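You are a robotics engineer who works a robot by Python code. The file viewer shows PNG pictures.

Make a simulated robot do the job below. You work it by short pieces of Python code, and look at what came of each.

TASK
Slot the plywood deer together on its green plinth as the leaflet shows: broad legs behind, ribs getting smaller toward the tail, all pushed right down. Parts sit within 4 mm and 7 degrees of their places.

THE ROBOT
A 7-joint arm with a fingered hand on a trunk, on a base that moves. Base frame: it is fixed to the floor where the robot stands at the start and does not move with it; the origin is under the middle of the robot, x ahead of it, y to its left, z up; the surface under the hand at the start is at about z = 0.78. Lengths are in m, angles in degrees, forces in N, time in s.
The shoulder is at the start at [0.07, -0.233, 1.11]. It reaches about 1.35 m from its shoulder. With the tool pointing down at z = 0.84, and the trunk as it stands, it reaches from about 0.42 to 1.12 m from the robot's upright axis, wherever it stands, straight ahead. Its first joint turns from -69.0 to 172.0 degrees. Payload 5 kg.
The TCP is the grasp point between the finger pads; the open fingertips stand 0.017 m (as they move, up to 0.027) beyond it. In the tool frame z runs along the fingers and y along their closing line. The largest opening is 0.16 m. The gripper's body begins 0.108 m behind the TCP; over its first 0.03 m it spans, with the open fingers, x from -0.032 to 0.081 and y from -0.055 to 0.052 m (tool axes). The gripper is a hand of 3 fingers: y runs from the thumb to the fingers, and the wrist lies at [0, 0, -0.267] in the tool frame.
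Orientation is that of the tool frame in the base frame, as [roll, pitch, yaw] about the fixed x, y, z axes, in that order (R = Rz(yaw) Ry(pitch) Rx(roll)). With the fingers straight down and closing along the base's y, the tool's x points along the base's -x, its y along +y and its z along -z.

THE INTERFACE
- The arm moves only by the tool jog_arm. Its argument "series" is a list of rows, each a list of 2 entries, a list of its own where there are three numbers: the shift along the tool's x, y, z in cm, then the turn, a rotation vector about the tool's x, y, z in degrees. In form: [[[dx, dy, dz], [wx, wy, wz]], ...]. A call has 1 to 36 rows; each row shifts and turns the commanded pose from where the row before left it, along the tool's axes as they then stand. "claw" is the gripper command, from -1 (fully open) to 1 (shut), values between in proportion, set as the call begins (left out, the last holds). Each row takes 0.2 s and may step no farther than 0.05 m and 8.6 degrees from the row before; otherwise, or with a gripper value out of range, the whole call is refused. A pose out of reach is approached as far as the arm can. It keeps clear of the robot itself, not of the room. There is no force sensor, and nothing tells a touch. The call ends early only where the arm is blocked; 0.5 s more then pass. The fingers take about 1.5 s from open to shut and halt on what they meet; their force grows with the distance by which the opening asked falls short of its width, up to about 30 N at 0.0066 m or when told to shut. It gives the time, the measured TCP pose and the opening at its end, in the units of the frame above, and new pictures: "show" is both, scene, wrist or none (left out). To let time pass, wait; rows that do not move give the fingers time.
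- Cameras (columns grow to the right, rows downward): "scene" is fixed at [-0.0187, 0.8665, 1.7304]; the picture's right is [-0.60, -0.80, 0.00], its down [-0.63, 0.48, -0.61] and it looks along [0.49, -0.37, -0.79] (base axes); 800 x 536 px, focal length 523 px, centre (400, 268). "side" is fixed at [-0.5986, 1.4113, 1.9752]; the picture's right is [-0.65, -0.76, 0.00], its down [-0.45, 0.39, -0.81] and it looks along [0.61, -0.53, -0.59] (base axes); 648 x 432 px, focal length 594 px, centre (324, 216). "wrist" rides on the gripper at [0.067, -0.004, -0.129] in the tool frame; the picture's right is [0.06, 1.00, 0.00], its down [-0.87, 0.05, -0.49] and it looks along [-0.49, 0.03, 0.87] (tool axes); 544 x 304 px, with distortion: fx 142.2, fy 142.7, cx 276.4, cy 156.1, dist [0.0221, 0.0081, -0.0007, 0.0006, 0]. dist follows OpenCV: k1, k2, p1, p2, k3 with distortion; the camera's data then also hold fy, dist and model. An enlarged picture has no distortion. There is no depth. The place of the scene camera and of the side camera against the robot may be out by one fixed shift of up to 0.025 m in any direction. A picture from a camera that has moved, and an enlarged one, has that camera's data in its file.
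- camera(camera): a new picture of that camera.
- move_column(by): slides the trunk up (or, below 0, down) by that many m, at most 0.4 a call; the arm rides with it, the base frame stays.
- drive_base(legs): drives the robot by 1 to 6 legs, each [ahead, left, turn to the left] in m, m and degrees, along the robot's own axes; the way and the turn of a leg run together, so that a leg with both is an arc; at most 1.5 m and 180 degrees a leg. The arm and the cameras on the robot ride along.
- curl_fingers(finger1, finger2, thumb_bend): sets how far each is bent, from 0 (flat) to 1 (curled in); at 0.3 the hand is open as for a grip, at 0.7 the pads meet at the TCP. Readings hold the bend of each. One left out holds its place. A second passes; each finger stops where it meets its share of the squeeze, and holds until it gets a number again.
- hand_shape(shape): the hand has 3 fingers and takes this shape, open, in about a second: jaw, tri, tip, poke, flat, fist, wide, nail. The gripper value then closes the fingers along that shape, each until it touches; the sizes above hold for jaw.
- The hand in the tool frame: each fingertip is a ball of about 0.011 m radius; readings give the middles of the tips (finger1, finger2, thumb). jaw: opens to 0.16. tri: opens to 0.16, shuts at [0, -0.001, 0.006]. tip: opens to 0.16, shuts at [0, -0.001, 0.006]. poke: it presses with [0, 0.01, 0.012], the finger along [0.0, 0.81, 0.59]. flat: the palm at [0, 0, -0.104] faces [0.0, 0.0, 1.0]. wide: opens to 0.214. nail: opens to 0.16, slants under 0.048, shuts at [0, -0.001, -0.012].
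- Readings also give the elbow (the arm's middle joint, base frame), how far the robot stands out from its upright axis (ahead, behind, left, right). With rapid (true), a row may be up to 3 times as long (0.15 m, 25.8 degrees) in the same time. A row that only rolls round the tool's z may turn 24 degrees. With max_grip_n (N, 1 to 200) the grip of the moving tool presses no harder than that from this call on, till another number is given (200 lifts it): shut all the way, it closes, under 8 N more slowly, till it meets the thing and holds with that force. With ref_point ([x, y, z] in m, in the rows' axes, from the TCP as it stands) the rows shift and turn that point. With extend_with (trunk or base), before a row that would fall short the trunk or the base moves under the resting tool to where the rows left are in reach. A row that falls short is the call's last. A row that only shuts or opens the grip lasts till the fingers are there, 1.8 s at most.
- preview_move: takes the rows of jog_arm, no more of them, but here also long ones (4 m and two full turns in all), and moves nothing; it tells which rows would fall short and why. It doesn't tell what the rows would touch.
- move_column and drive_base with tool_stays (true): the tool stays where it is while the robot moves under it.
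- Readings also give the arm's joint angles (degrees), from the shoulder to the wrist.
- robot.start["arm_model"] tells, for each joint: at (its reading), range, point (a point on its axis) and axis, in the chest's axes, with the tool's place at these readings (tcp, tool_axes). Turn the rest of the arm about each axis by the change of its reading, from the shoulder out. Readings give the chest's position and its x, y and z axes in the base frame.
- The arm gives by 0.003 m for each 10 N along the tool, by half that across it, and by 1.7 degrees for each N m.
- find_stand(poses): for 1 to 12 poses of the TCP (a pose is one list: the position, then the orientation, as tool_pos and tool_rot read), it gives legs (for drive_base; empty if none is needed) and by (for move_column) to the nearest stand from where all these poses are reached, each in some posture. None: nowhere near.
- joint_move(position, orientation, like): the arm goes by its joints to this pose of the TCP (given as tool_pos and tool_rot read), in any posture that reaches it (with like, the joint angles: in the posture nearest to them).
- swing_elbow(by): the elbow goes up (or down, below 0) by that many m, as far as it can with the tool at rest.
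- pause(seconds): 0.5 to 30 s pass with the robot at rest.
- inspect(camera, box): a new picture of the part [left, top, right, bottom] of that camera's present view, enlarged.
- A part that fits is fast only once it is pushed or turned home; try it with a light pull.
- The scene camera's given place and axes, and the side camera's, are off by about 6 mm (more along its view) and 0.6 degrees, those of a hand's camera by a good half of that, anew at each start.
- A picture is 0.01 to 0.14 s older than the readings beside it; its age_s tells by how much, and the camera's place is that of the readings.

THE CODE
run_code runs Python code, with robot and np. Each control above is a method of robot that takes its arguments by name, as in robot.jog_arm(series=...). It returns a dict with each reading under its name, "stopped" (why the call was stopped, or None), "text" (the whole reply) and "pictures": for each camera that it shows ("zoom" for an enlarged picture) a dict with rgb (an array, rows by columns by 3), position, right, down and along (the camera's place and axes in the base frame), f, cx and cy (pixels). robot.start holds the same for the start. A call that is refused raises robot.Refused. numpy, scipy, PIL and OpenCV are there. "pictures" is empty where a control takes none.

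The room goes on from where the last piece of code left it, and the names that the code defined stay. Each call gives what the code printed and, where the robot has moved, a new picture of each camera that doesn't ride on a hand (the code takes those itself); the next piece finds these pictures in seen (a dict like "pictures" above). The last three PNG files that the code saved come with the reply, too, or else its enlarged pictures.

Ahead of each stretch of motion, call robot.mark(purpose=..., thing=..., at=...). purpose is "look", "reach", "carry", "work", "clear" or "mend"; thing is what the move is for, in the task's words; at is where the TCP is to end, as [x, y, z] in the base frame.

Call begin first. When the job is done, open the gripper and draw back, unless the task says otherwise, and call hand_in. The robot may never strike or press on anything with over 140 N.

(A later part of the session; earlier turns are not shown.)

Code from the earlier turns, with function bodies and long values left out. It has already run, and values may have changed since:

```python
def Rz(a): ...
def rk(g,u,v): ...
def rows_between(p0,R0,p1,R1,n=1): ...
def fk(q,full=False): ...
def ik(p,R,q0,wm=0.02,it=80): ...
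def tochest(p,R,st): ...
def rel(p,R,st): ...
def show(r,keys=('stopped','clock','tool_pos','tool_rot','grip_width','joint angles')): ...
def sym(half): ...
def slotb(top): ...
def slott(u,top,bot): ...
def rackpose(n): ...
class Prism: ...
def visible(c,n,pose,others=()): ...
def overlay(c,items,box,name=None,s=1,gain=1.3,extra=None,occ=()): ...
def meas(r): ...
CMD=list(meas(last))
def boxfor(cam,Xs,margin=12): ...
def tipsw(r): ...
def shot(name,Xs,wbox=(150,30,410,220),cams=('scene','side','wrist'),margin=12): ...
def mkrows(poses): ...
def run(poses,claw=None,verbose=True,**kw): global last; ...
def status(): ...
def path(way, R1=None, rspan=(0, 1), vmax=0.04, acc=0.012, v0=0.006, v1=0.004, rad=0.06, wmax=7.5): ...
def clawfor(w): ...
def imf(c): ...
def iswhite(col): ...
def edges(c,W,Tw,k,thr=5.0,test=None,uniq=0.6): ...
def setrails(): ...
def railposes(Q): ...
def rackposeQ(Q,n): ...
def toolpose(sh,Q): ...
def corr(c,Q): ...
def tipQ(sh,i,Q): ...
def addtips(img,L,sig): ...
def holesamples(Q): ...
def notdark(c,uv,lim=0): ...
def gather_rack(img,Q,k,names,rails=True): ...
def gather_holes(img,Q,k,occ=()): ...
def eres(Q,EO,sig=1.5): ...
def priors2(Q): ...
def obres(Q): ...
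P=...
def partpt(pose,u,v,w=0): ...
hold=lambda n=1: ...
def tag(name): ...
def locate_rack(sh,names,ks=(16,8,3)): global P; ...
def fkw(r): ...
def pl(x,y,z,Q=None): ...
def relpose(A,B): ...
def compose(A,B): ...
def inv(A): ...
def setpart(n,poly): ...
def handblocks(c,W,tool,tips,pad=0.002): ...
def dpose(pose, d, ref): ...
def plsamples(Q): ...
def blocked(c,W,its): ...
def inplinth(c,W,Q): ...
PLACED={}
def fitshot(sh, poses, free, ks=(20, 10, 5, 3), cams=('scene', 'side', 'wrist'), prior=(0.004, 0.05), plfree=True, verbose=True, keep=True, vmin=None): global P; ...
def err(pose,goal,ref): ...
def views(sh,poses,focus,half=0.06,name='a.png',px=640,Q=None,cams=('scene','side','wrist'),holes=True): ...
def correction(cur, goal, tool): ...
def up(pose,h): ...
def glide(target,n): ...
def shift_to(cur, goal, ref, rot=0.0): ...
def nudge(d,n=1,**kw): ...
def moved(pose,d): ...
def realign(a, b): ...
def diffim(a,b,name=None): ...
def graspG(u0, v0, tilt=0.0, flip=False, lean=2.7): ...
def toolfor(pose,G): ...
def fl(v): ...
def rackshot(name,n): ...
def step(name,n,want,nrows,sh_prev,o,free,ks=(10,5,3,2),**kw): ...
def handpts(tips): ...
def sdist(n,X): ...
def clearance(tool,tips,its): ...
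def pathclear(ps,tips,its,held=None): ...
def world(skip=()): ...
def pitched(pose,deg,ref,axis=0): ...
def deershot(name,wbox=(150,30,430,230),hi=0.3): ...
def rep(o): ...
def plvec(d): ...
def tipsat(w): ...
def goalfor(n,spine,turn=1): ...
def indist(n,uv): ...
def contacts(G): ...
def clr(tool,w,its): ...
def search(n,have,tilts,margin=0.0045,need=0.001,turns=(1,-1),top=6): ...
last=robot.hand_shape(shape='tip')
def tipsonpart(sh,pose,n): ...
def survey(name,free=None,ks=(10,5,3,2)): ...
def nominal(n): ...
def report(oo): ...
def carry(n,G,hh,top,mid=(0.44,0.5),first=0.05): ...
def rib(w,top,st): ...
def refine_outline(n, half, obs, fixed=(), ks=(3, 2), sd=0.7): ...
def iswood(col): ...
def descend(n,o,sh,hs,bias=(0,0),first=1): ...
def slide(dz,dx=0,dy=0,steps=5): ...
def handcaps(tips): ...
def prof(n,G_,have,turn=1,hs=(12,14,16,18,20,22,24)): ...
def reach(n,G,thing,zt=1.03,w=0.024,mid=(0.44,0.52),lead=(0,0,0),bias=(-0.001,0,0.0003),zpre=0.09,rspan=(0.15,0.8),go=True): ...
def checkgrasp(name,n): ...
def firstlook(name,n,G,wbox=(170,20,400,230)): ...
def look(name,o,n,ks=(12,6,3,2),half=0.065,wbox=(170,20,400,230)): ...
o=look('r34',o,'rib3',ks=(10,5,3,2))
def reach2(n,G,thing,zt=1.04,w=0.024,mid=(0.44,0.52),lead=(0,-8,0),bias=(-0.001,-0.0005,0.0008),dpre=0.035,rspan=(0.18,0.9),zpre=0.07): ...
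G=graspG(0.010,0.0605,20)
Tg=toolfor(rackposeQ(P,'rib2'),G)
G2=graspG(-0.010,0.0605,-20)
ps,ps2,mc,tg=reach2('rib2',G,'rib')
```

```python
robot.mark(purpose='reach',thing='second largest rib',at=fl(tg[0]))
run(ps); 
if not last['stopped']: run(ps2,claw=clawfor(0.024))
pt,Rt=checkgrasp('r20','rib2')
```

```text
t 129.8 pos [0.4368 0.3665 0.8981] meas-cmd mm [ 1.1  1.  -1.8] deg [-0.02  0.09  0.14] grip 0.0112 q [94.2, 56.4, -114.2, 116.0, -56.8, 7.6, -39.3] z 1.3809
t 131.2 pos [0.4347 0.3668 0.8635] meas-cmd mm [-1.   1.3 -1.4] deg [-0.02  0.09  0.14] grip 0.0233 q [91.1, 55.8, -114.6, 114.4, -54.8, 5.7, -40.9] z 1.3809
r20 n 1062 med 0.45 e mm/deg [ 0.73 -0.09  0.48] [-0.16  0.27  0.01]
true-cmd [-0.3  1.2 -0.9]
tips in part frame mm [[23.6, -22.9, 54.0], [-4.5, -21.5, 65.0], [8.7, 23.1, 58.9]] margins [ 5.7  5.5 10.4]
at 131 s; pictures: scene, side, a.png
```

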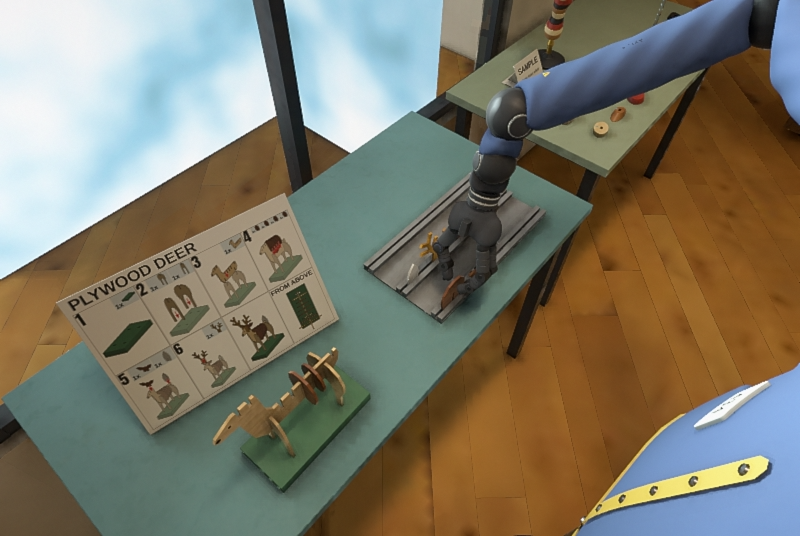

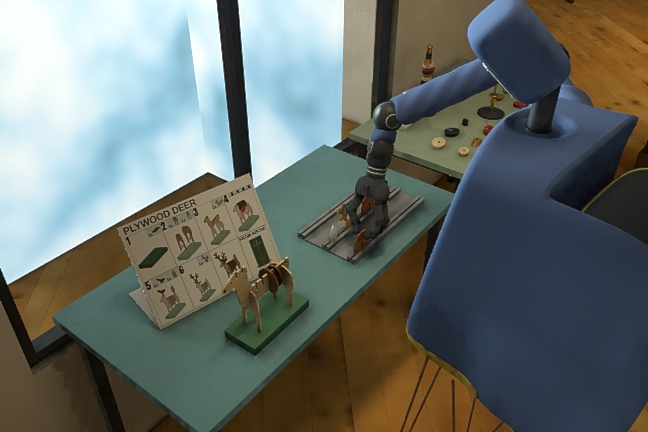

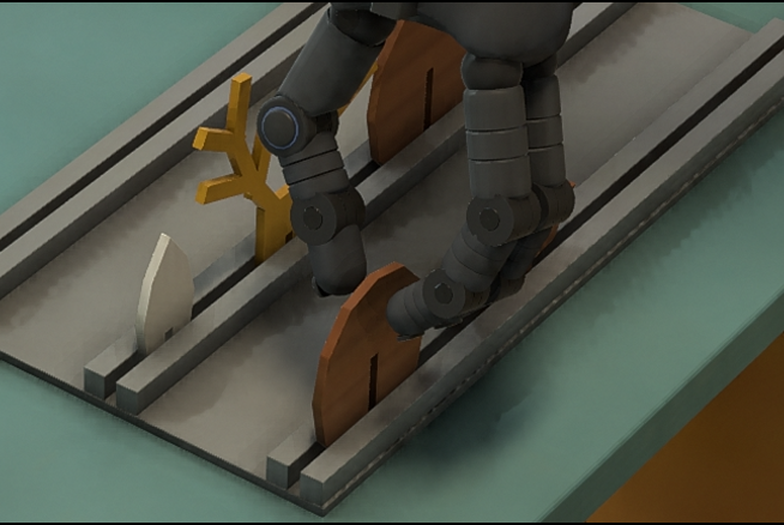

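```python
survey('d3')
run(hold(),claw=1.0); print(last['fingertips'])
G=graspG(0.009,0.0597,20)
def carry(n,G,hh,top,mid=(0.44,0.5),first=0.05,bias=(0,-1.2,0),rspan=(0.15,0.8),z1=None,turn=1):
    goal=goalfor(n,PLACED['spine'],turn); hov=toolfor(moved(up(goal,hh),bias),G)
    ps=path([np.r_[CMD[0][:2],z1 or max(top-0.08,CMD[0][2]+0.08)],np.r_[mid,top],np.r_[hov[0][:2],top],hov[0]],hov[1],rspan=rspan,rad=[first,0.15,0.035],v0=0.004,v1=0.002,acc=0.008)
    pv=robot.preview_move(series=mkrows(ps[:36]))['text'].split('\n')[0]
    pc=pathclear(ps,last['fingertips'],world([n])[:-6],held=(n,G)); print(len(ps),pv,{k:v for k,v in pc.items() if v<20})
    return ps,pc,goal
ps,pc,goal=carry('rib2',G,0.0241+0.0426+0.004,1.08,mid=(0.42,0.56))
assert min(pc.values())>2
robot.mark(purpose='carry',thing='second largest rib',at=fl(toolfor(up(goal,0.016),G)[0]))
run(ps)
o=firstlook('r21','rib2',G,wbox=(170,40,400,250))
```

```text
scene 2341 med 0.20 p90 0.53; side 2361 med 0.17 p90 0.53; e [0. 0. 0.] [0. 0. 0.] plinth moved [0. 0. 0. 0.]
legH   shift mm [ 0.1  -0.13 -0.08] turn deg [0.14 0.04 0.01] 
legF   shift mm [-0.08  0.19  0.1 ] turn deg [ 0.   -0.03  0.37] 
spine  shift mm [ 0.32  0.12 -0.03] turn deg [-0.02  0.12  0.11] 
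rib4   shift mm [ 0.47 -0.06  0.16] turn deg [-0.08  0.02 -0.64] | to body shift mm [ 0.09 -0.18  0.18] turn deg [-0.06 -0.1  -0.75]
rib3   shift mm [0.17 0.32 0.39] turn deg [ 0.01  0.27 -0.1 ] | to body shift mm [-0.17  0.21  0.41] turn deg [ 0.03  0.15 -0.21]
t 132.7 pos [0.4347 0.3666 0.8635] meas-cmd mm [-1.   1.1 -1.4] deg [-0.12  0.07  0.14] grip 0.0 q [91.1, 55.8, -114.6, 114.4, -54.8, 5.7, -40.9] z 1.3809
[[0.0147, 0.0112, 0.0067], [-0.0152, 0.0116, 0.0057], [0.0003, -0.011, 0.0051]]
23 every row is in reach {'held-spine': 4.7, 'held-rib3': 17.5, 'held-ears': 18.0}
t 137.7 pos [0.3936 0.7884 1.0291] meas-cmd mm [-2.   0.5 -2. ] deg [ 0.03 -0.01  0.07] grip 0.0 q [108.4, -2.4, -115.1, 92.0, -68.5, 37.1, -96.2] z 1.3804
spine  shift mm [ 0.32  0.12 -0.03] turn deg [-0.02  0.12  0.11] 
rib2   shift mm [-2.95  1.13 71.61] turn deg [1.41 1.55 1.8 ] | to body shift mm [-3.25  1.01 71.65] turn deg [1.43 1.43 1.69]
scene 1679 med 0.21 p90 0.79; side 1637 med 0.17 p90 0.67; wrist 2482 med 0.29 p90 0.78; e [-0.1 -1.1  1.4] [0.07 0.22 0.1 ] plinth moved [0. 0. 0. 0.]
spine  shift mm [0.29 0.17 0.07] turn deg [0.03 0.1  0.13] 
rib2   shift mm [-2.99  1.16 71.65] turn deg [1.39 1.55 1.81] | to body shift mm [-3.25  0.99 71.57] turn deg [1.36 1.44 1.69]
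at 138 s; pictures: scene, side, a.png
```

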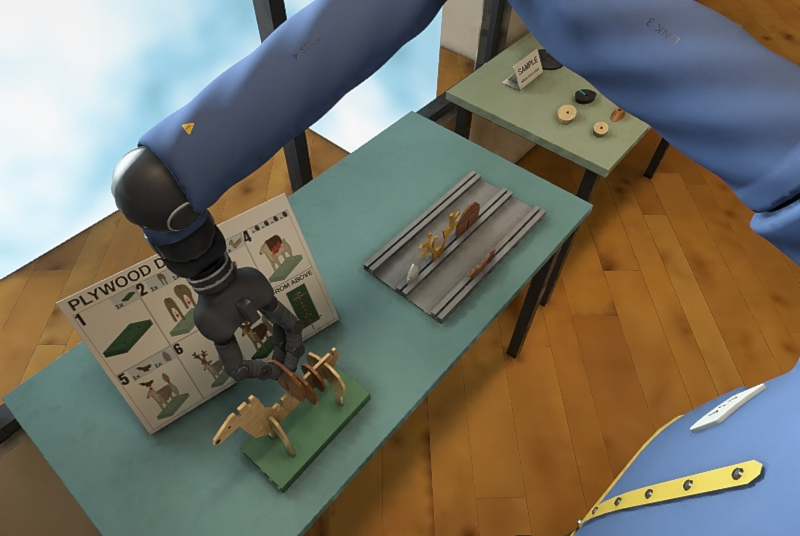

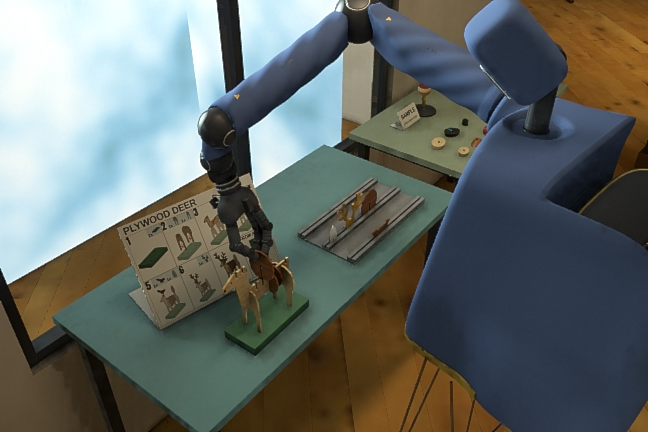

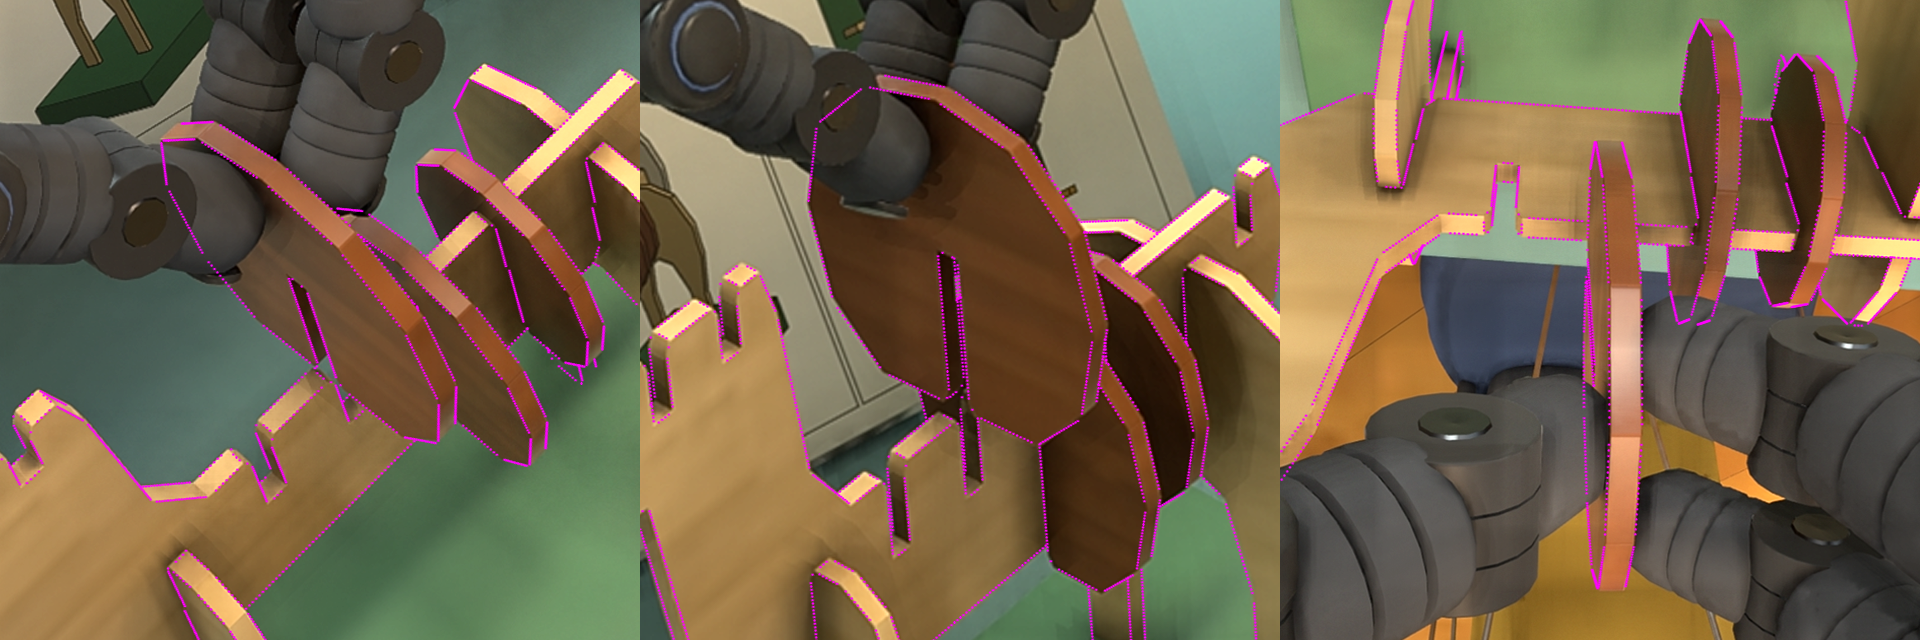

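```python
o=descend('rib2',o,'r21',[69.5,68,65,60,54,49,45],first=3,bias=(-0.4,0))
o=look('r22',o,'rib2',wbox=(170,40,400,250))
```

```text
t 139.9 pos [0.3964 0.7876 1.0044] meas-cmd mm [-1.3 -0.2 -0.4] deg [-0.17  0.12  0.09] grip 0.0 q [106.9, -3.1, -116.2, 91.5, -68.2, 34.5, -94.3] z 1.3804
scene 2402 med 0.22 p90 0.57; side 2453 med 0.18 p90 0.60; wrist 2083 med 0.30 p90 0.80; e [ 1.1 -1.3  1.5] [-0.08 -0.03  0.05] plinth moved [0. 0. 0. 0.]
spine  shift mm [0.26 0.18 0.11] turn deg [-0.03  0.12  0.11] 
rib2   shift mm [ 0.44 -0.47 45.22] turn deg [-0.07 -0.24  0.22] | to body shift mm [ 0.2  -0.65 45.12] turn deg [-0.04 -0.36  0.11]
hand clearance mm {'spine': 17.2}
at 140 s; pictures: scene, side, a.png
```

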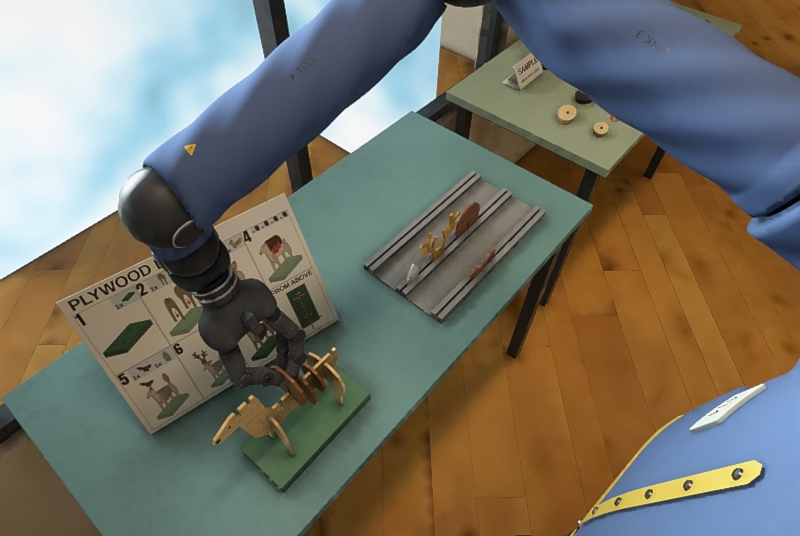

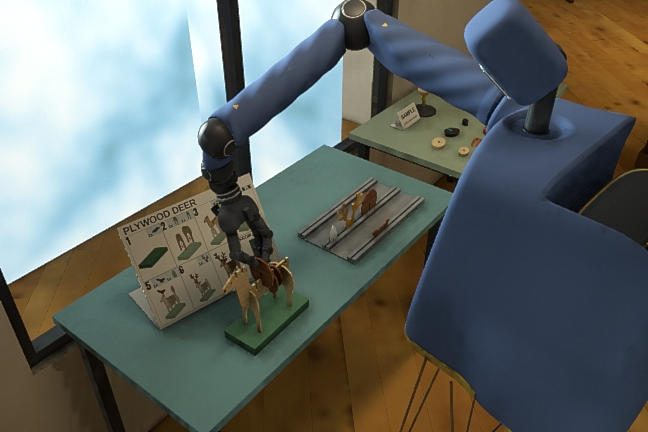

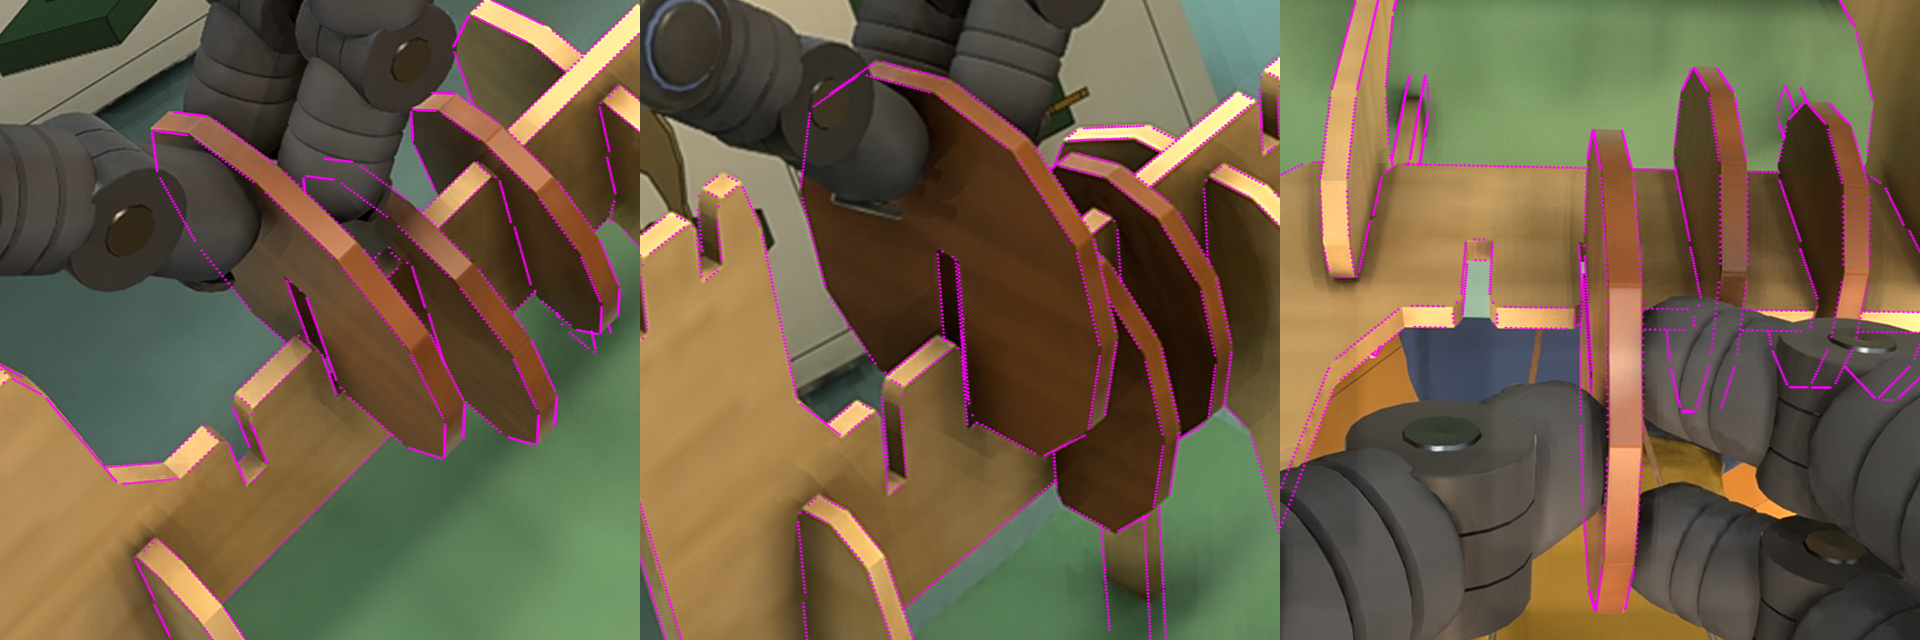

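```python
def headroom(n,o,sh,hs=(12,14,16,18,20)):
    T_=toolpose(sh,P); Gn=relpose(T_,o[n]); goal=goalfor(n,o['spine']); its=[(m,o[m]) for m in o if m!=n]
    for h in hs:
        Tn=toolfor(up(goal,h/1000),Gn); print(' h',h,[{k:round(v*1000,1) for k,v in clearance(Tn,t,its).items() if v<0.008} for t in (last['fingertips'],tipsat(0.011))])
headroom('rib2',o,'r22')
slide(-28,-0.2,0.6,7); o['rib2']=moved(o['rib2'],[-0.2,0.6,-28])
o=look('r23',o,'rib2',wbox=(170,40,400,250))
```

```text
h 12 [{'spine': 3.7, 'rib3': -1.8}, {'spine': 3.5, 'rib3': -1.8}]
 h 14 [{'spine': 5.4, 'rib3': -1.4}, {'spine': 5.1, 'rib3': -0.6}]
 h 16 [{'spine': 7.1, 'rib3': 0.1}, {'spine': 6.8, 'rib3': -0.5}]
 h 18 [{'rib3': 1.9}, {'rib3': -0.2}]
 h 20 [{'rib3': 3.8}, {'rib3': 1.1}]
t 141.6 pos [0.3971 0.7893 0.9765] meas-cmd mm [-0.2  0.9 -0.3] deg [-0.19  0.21  0.09] grip 0.0 q [104.9, -3.6, -117.3, 90.7, -67.3, 32.9, -94.4] z 1.3804
scene 2287 med 0.23 p90 0.62; side 2350 med 0.17 p90 0.59; wrist 1812 med 0.32 p90 0.82; e [ 0.2 -1.2  1.8] [ 0.16 -0.21  0.02] plinth moved [0. 0. 0. 0.]
spine  shift mm [ 0.45 -0.02  0.06] turn deg [-0.06  0.09 -0.07] 
rib2   shift mm [ 0.65 -0.27 17.14] turn deg [-0.07  0.18  0.12] | to body shift mm [ 0.19 -0.24 17.09] turn deg [-0.01  0.1   0.19]
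hand clearance mm {'spine': 8.0, 'rib3': 2.0}
at 142 s; pictures: scene, side, a.png
```

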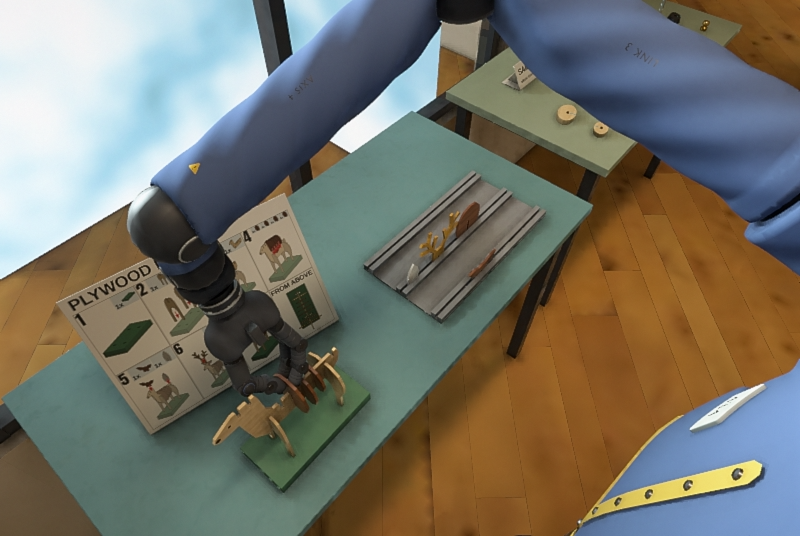

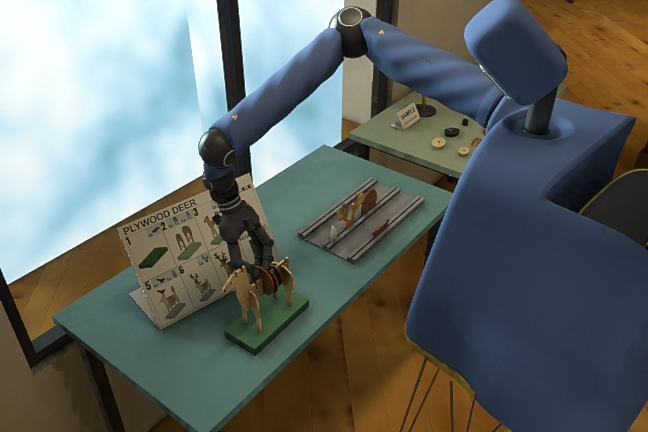

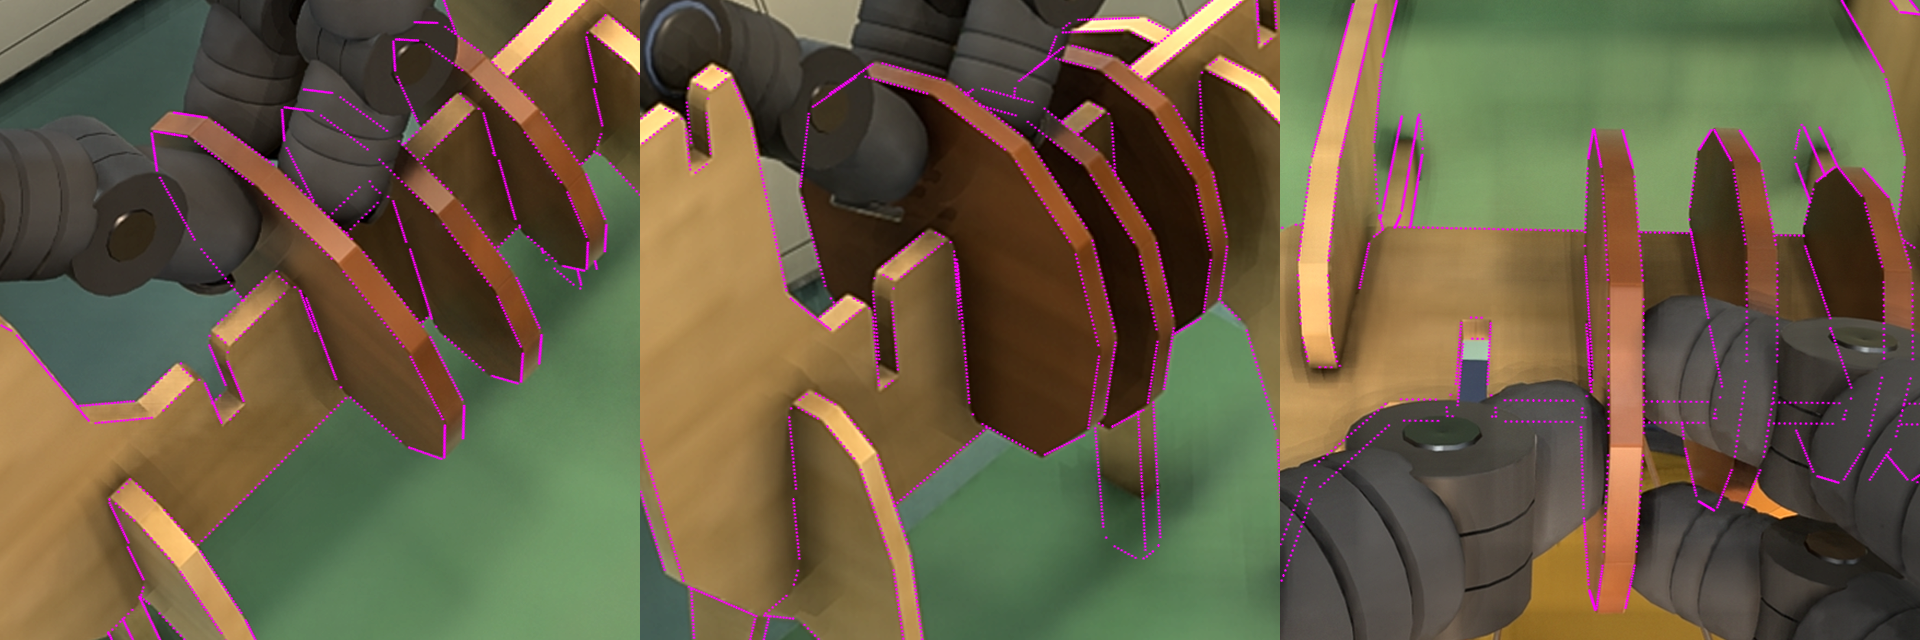

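```python
robot.mark(purpose='clear',thing='second largest rib',at=fl(CMD[0]+[0,0,0.06]))
nudge([0,0.3,1.5],3,claw=clawfor(0.010)); print(last['fingertips'])
o['rib2']=goalfor('rib2',o['spine'])
o=look('r24',o,'rib2',ks=(10,5,3,2),wbox=(170,40,400,250))
PLACED.update(o)
for a in ((0.017,0.0675,20),(0.018,0.068,25),(0.020,0.0675,30),(0.022,0.066,30)):
    prof('rib1',graspG(*a),['rib4','rib3','rib2'],hs=(14,16,18,20,30,50))
```

```text
t 143.1 pos [0.3952 0.7896 0.978 ] meas-cmd mm [-2.1  0.9 -0.3] deg [-0.08  0.13  0.15] grip 0.0088 q [105.0, -3.6, -117.2, 90.7, -67.3, 32.9, -94.4] z 1.3804
[[0.0153, 0.0153, 0.0059], [-0.0146, 0.0153, 0.0062], [0.0008, -0.0164, 0.0054]]
scene 2212 med 0.25 p90 0.61; side 2269 med 0.16 p90 0.55; wrist 1769 med 0.35 p90 0.88; e [ 0.1 -0.6  1. ] [ 0.08 -0.1   0.07] plinth moved [0. 0. 0. 0.]
spine  shift mm [0.44 0.2  0.12] turn deg [-0.04  0.07 -0.07] 
rib2   shift mm [0.32 0.14 0.43] turn deg [-0.01  0.17  0.15] | to body shift mm [-0.14 -0.06  0.31] turn deg [0.03 0.09 0.22]
hand clearance mm {'spine': 5.9, 'rib3': 2.6}
rib1 margins [ 4.   9.4 10.1]
 h 14 [{'spine': 5.0, 'rib2': 1.4}, {'spine': 2.5, 'rib2': 0.3}]
 h 16 [{'spine': 5.8, 'rib2': 2.9}, {'spine': 2.5, 'rib2': 2.1}]
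 h 18 [{'spine': 6.6, 'rib2': 4.0}, {'spine': 2.5, 'rib2': 2.8}]
 h 20 [{'spine': 6.8, 'rib2': 5.3}, {'spine': 2.6, 'rib2': 3.4}]
 h 30 [{'spine': 7.4}, {'spine': 3.0}]
 h 50 [{}, {'spine': 4.2}]
rib1 margins [4.2 7.3 9.3]
 h 14 [{'spine': 5.7, 'rib2': 1.7}, {'spine': 2.6, 'rib2': 0.7}]
 h 16 [{'spine': 6.4, 'rib2': 2.8}, {'spine': 2.6, 'rib2': 2.1}]
 h 18 [{'spine': 7.3, 'rib2': 3.9}, {'spine': 2.6, 'rib2': 2.7}]
 h 20 [{'spine': 7.4, 'rib2': 5.2}, {'spine': 2.7, 'rib2': 3.3}]
 h 30 [{}, {'spine': 3.1}]
 h 50 [{}, {'spine': 4.3}]
rib1 margins [4.2 6.1 8.1]
 h 14 [{'spine': 6.7, 'rib2': 1.7}, {'spine': 3.7, 'rib2': 0.7}]
 h 16 [{'spine': 7.4, 'rib2': 2.8}, {'spine': 3.7, 'rib2': 2.0}]
 h 18 [{'rib2': 4.0}, {'spine': 3.8, 'rib2': 2.6}]
 h 20 [{'rib2': 5.2}, {'spine': 3.8, 'rib2': 3.3}]
 h 30 [{}, {'spine': 4.2}]
 h 50 [{}, {'spine': 5.2}]
rib1 margins [3.7 7.  7.6]
 h 14 [{'spine': 7.8, 'rib2': 2.1}, {'spine': 5.7, 'rib2': 1.2}]
 h 16 [{'rib2': 3.2}, {'spine': 5.7, 'rib2': 2.4}]
 h 18 [{'rib2': 4.4}, {'spine': 5.7, 'rib2': 2.9}]
 h 20 [{'rib2': 5.7}, {'spine': 5.8, 'rib2': 3.5}]
 h 30 [{}, {'spine': 6.0}]
 h 50 [{}, {'spine': 6.8}]
at 143 s; pictures: scene, side, a.png
```

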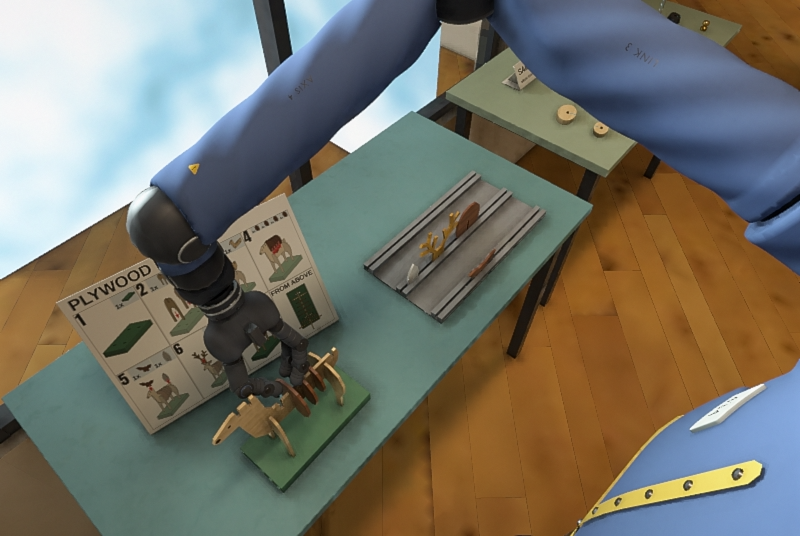

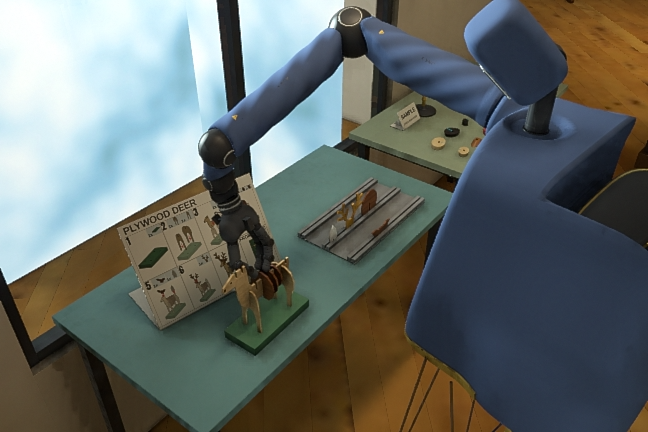

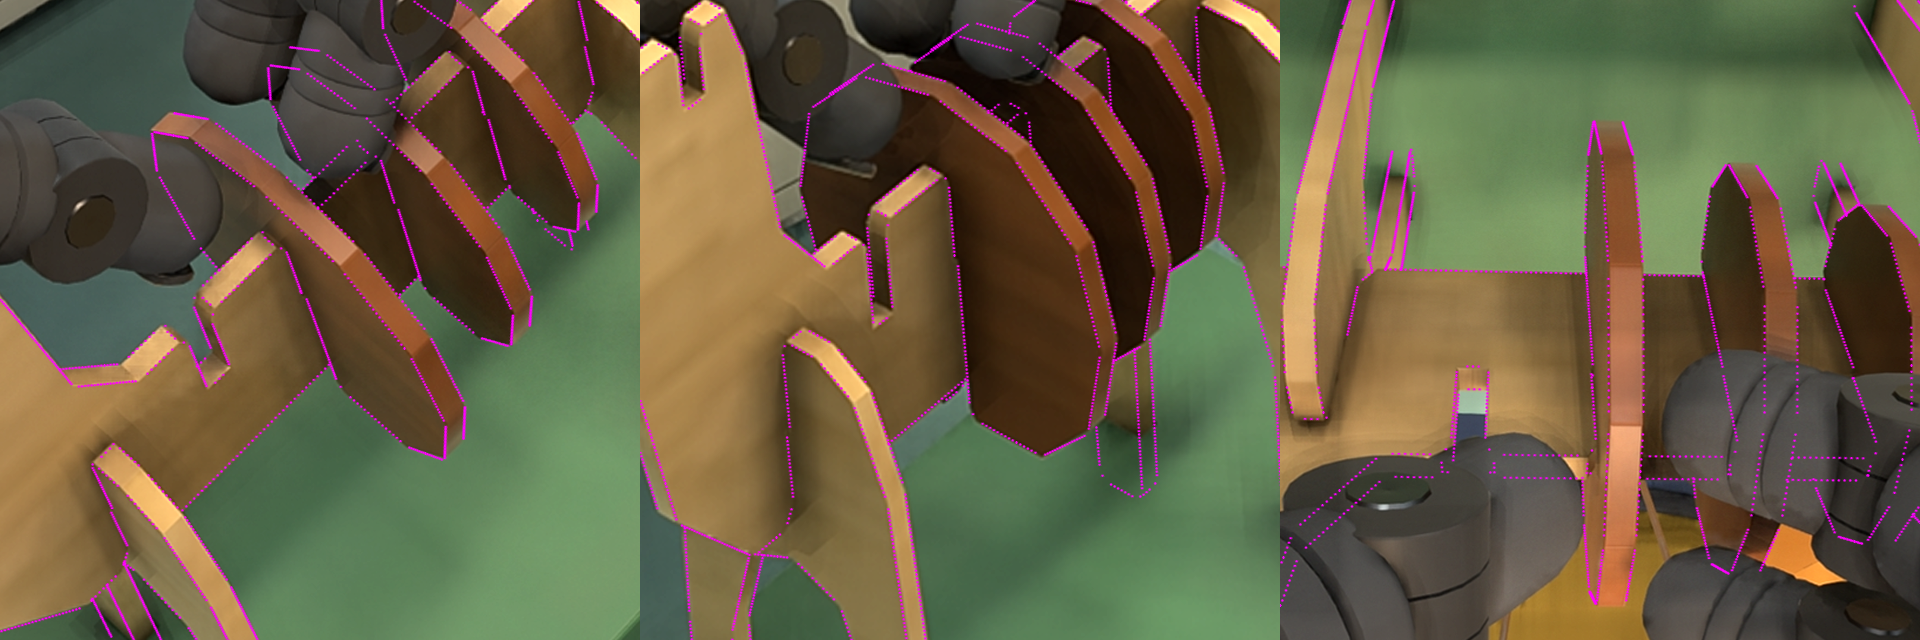

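```python
G=graspG(0.021,0.0665,30); print(indist('rib1',contacts(G))*1000)
for ps_ in (goalfor('rib1',PLACED['spine']),up(goalfor('rib1',PLACED['spine']),0.1),rackposeQ(P,'rib1')): print(np.round(ik(*tochest(*toolfor(ps_,G),(-0.2055,0.5574,5,0.27)),last['joint angles'])[0]))
ps,ps2,mc,tg=reach2('rib1',G,'rib',lead=(6,-4,0),mid=(0.45,0.5),zt=1.05,rspan=(0.15,0.8),bias=(0,-0.001,0.0008))
assert mc>1
robot.mark(purpose='reach',thing='largest rib',at=fl(tg[0]))
run(ps)
if not last['stopped']: run(ps2,claw=clawfor(0.024))
pt,Rt=checkgrasp('r10','rib1')
```

```text
[4.1902 6.7922 8.0551]
[ 103.  -10. -124.   76.  -68.   49. -106.]
[ 112.  -10. -124.   80.  -67.   57. -104.]
[  83.   59. -104.   82.  -64.   29.  -73.]
24 every row is in reach {'spine': 8.2, 'rib1': 14.1, 'rib2': 4.6, 'rib3': 2.7} {'rib1': 8.3}
t 149.1 pos [0.5758 0.1886 0.9067] meas-cmd mm [0.6 1.2 1.1] deg [-0.21  0.04  0.16] grip 0.0088 q [96.8, 59.3, -119.4, 87.4, -57.2, 32.7, -66.3] z 1.3824
t 150.6 pos [0.5762 0.1886 0.8701] meas-cmd mm [ 1.   1.2 -0.5] deg [-0.12  0.06  0.16] grip 0.0225 q [93.5, 58.3, -119.3, 85.5, -54.8, 32.2, -67.0] z 1.3824
r10 n 2054 med 0.29 e mm/deg [-0.01 -0.35 -0.58] [ 0.01  0.04 -0.01]
true-cmd [ 1.   0.8 -1. ]
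tips in part frame mm [[34.6, -20.2, 59.3], [8.8, -20.1, 73.7], [21.1, 25.9, 65.5]] margins [3.3 6.6 9. ]
at 151 s; pictures: scene, side, a.png
```

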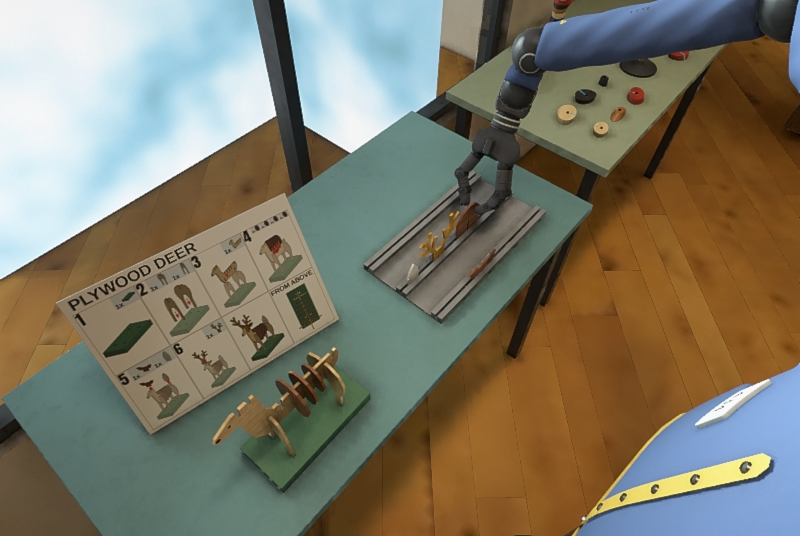

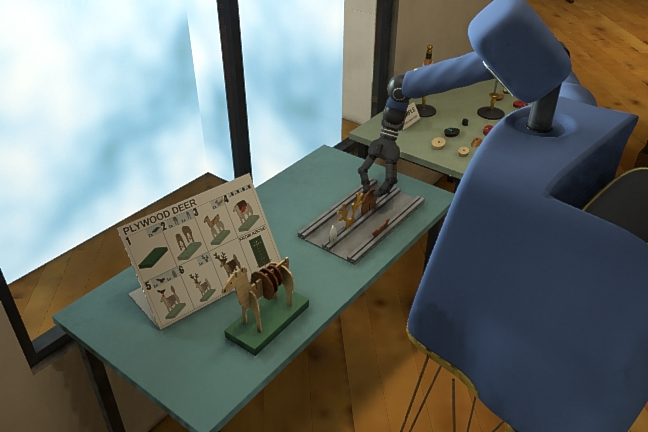

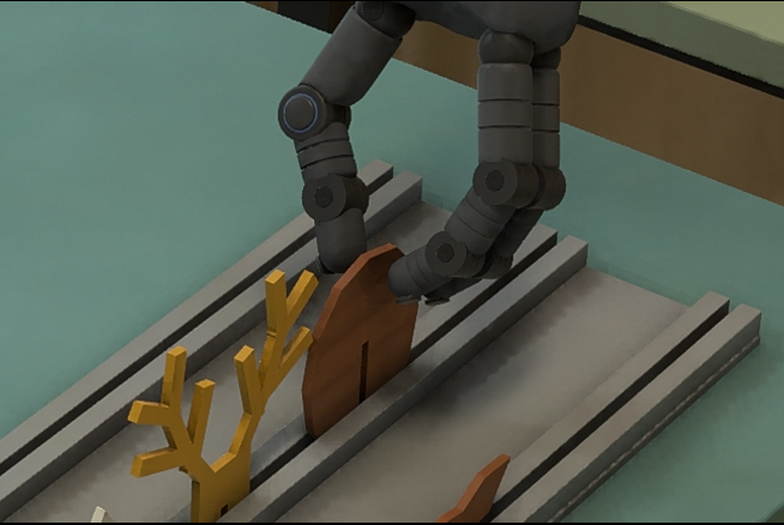

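```python
survey('d4')
Rr=Rz(P['rack'][3])
run([(CMD[0]+CMD[1][:,2]*0.0008+Rr@np.array([-0.0012,0.0005,0]),CMD[1])])
run(hold(),claw=1.0); print(last['fingertips'])
G=graspG(0.0207,0.0658,30)
goal=goalfor('rib1',PLACED['spine']); hov=toolfor(moved(up(goal,0.0241+0.0475+0.004),(1.5,-1.2,0)),G); top=1.09
c0=CMD[0]
ps=path([c0+Rr@np.array([0,-0.018,0.06]),c0+Rr@np.array([-0.06,-0.005,0.15]),np.r_[0.44,0.52,top],np.r_[hov[0][:2],top]+plvec([4,-6,0]),hov[0]],hov[1],rspan=(0.2,0.82),rad=[0.025,0.05,0.12,0.035],v0=0.004,v1=0.002,acc=0.008)
print(len(ps),robot.preview_move(series=mkrows(ps[:36]))['text'].split('\n')[0])
pc=pathclear(ps,last['fingertips'],world(['rib1'])[:-6],held=('rib1',G)); print({k:v for k,v in pc.items() if v<20})
```

```text
scene 2535 med 0.21 p90 0.54; side 2509 med 0.16 p90 0.51; e [0. 0. 0.] [0. 0. 0.] plinth moved [0. 0. 0. 0.]
legH   shift mm [ 0.1  -0.06 -0.07] turn deg [ 0.1  -0.    0.01] 
legF   shift mm [0.09 0.25 0.09] turn deg [ 0.01 -0.03  0.23] 
spine  shift mm [0.49 0.19 0.01] turn deg [-0.02  0.08 -0.06] 
rib4   shift mm [ 0.54 -0.02  0.16] turn deg [-0.12 -0.03 -0.81] | to body shift mm [ 0.09 -0.2   0.14] turn deg [-0.1  -0.11 -0.75]
rib3   shift mm [0.28 0.37 0.44] turn deg [-0.01  0.26 -0.23] | to body shift mm [-0.2   0.19  0.42] turn deg [ 0.02  0.19 -0.16]
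rib2   shift mm [0.36 0.15 0.4 ] turn deg [0.   0.29 0.16] | to body shift mm [-0.15 -0.03  0.39] turn deg [0.03 0.22 0.22]
t 151.1 pos [0.5745 0.1882 0.8698] meas-cmd mm [ 0.7  0.2 -0.1] deg [-0.12  0.06  0.16] grip 0.0225 q [93.4, 58.5, -119.3, 85.9, -54.8, 32.0, -66.9] z 1.3824
t 152.4 pos [0.5746 0.1881 0.8696] meas-cmd mm [ 0.8  0.1 -0.3] deg [-0.12  0.06  0.16] grip 0.0007 q [93.4, 58.4, -119.3, 85.8, -54.8, 32.0, -66.9] z 1.3823
[[0.0147, 0.0129, 0.006], [-0.0152, 0.0124, 0.0057], [-0.0002, -0.011, 0.0052]]
27 every row is in reach
{'spine': 14.6, 'held-spine': 5.6, 'held-rib2': 16.3, 'held-antl': 6.6}
at 152 s; pictures: scene, side, 1544_zoom.png, 1545_zoom.png, 1546_zoom.png
```

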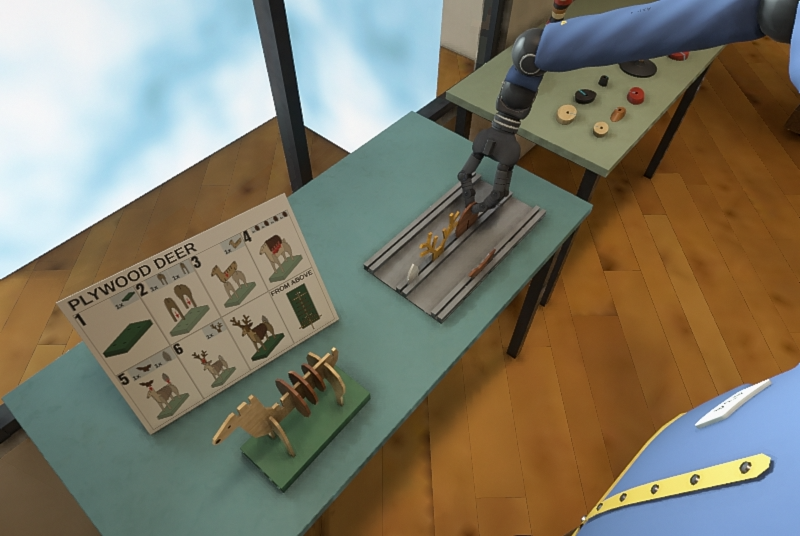

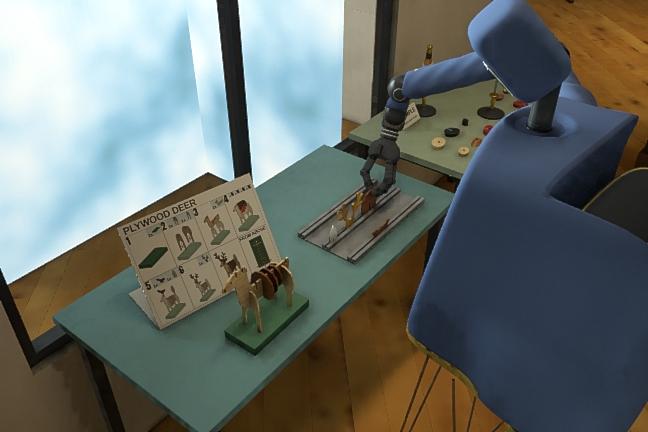

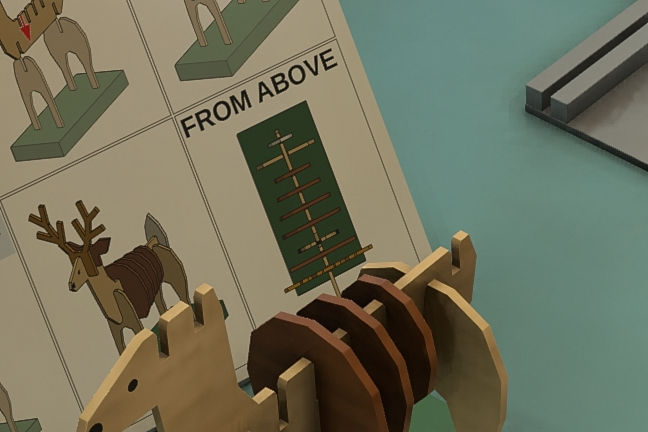

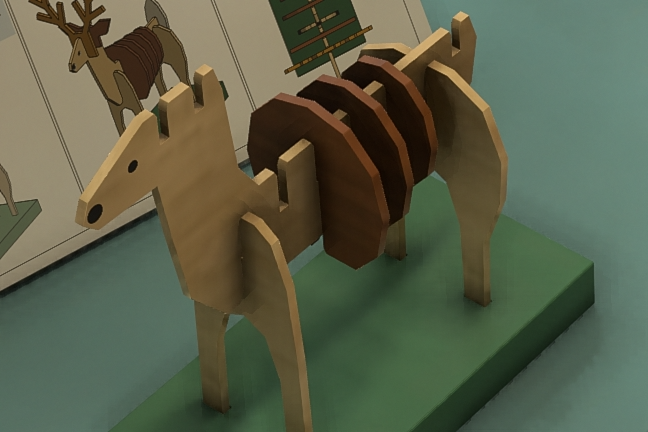

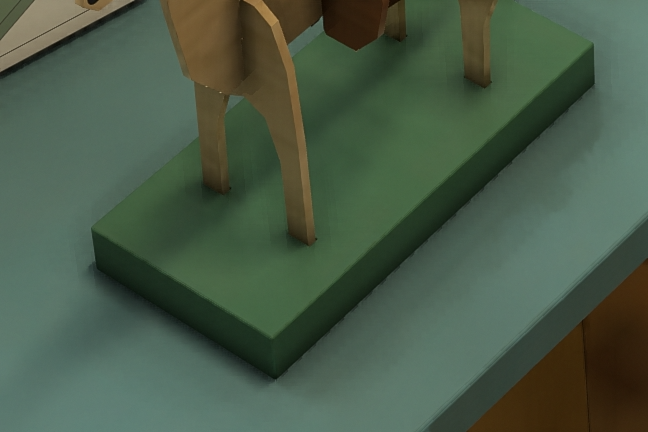

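```python
robot.mark(purpose='carry',thing='largest rib',at=fl(toolfor(up(goal,0.016),G)[0]))
run(ps)
o=firstlook('r11','rib1',G,wbox=(170,40,400,270))
```

```text
t 158.9 pos [0.4026 0.8138 1.0371] meas-cmd mm [-1.5 -0.7  0.1] deg [ 0.04 -0.07 -0.06] grip 0.0009 q [108.8, -8.6, -120.7, 80.6, -69.9, 52.4, -104.5] z 1.3802
spine  shift mm [0.49 0.19 0.01] turn deg [-0.02  0.08 -0.06] 
rib1   shift mm [ 2.22 -0.67 77.13] turn deg [ 0.93  0.06 -0.34] | to body shift mm [ 1.69 -0.86 77.14] turn deg [ 0.96 -0.01 -0.28]
scene 1677 med 0.22 p90 0.78; side 1583 med 0.17 p90 0.60; wrist 2870 med 0.27 p90 0.78; e [0.1 0.4 1.7] [0.   0.03 0.02] plinth moved [0. 0. 0. 0.]
spine  shift mm [0.48 0.25 0.1 ] turn deg [ 0.01  0.05 -0.05] 
rib1   shift mm [ 2.21 -0.67 77.1 ] turn deg [ 0.93 -0.   -0.38] | to body shift mm [ 1.69 -0.92 76.99] turn deg [ 0.92 -0.05 -0.33]
at 159 s; pictures: scene, side, a.png
```

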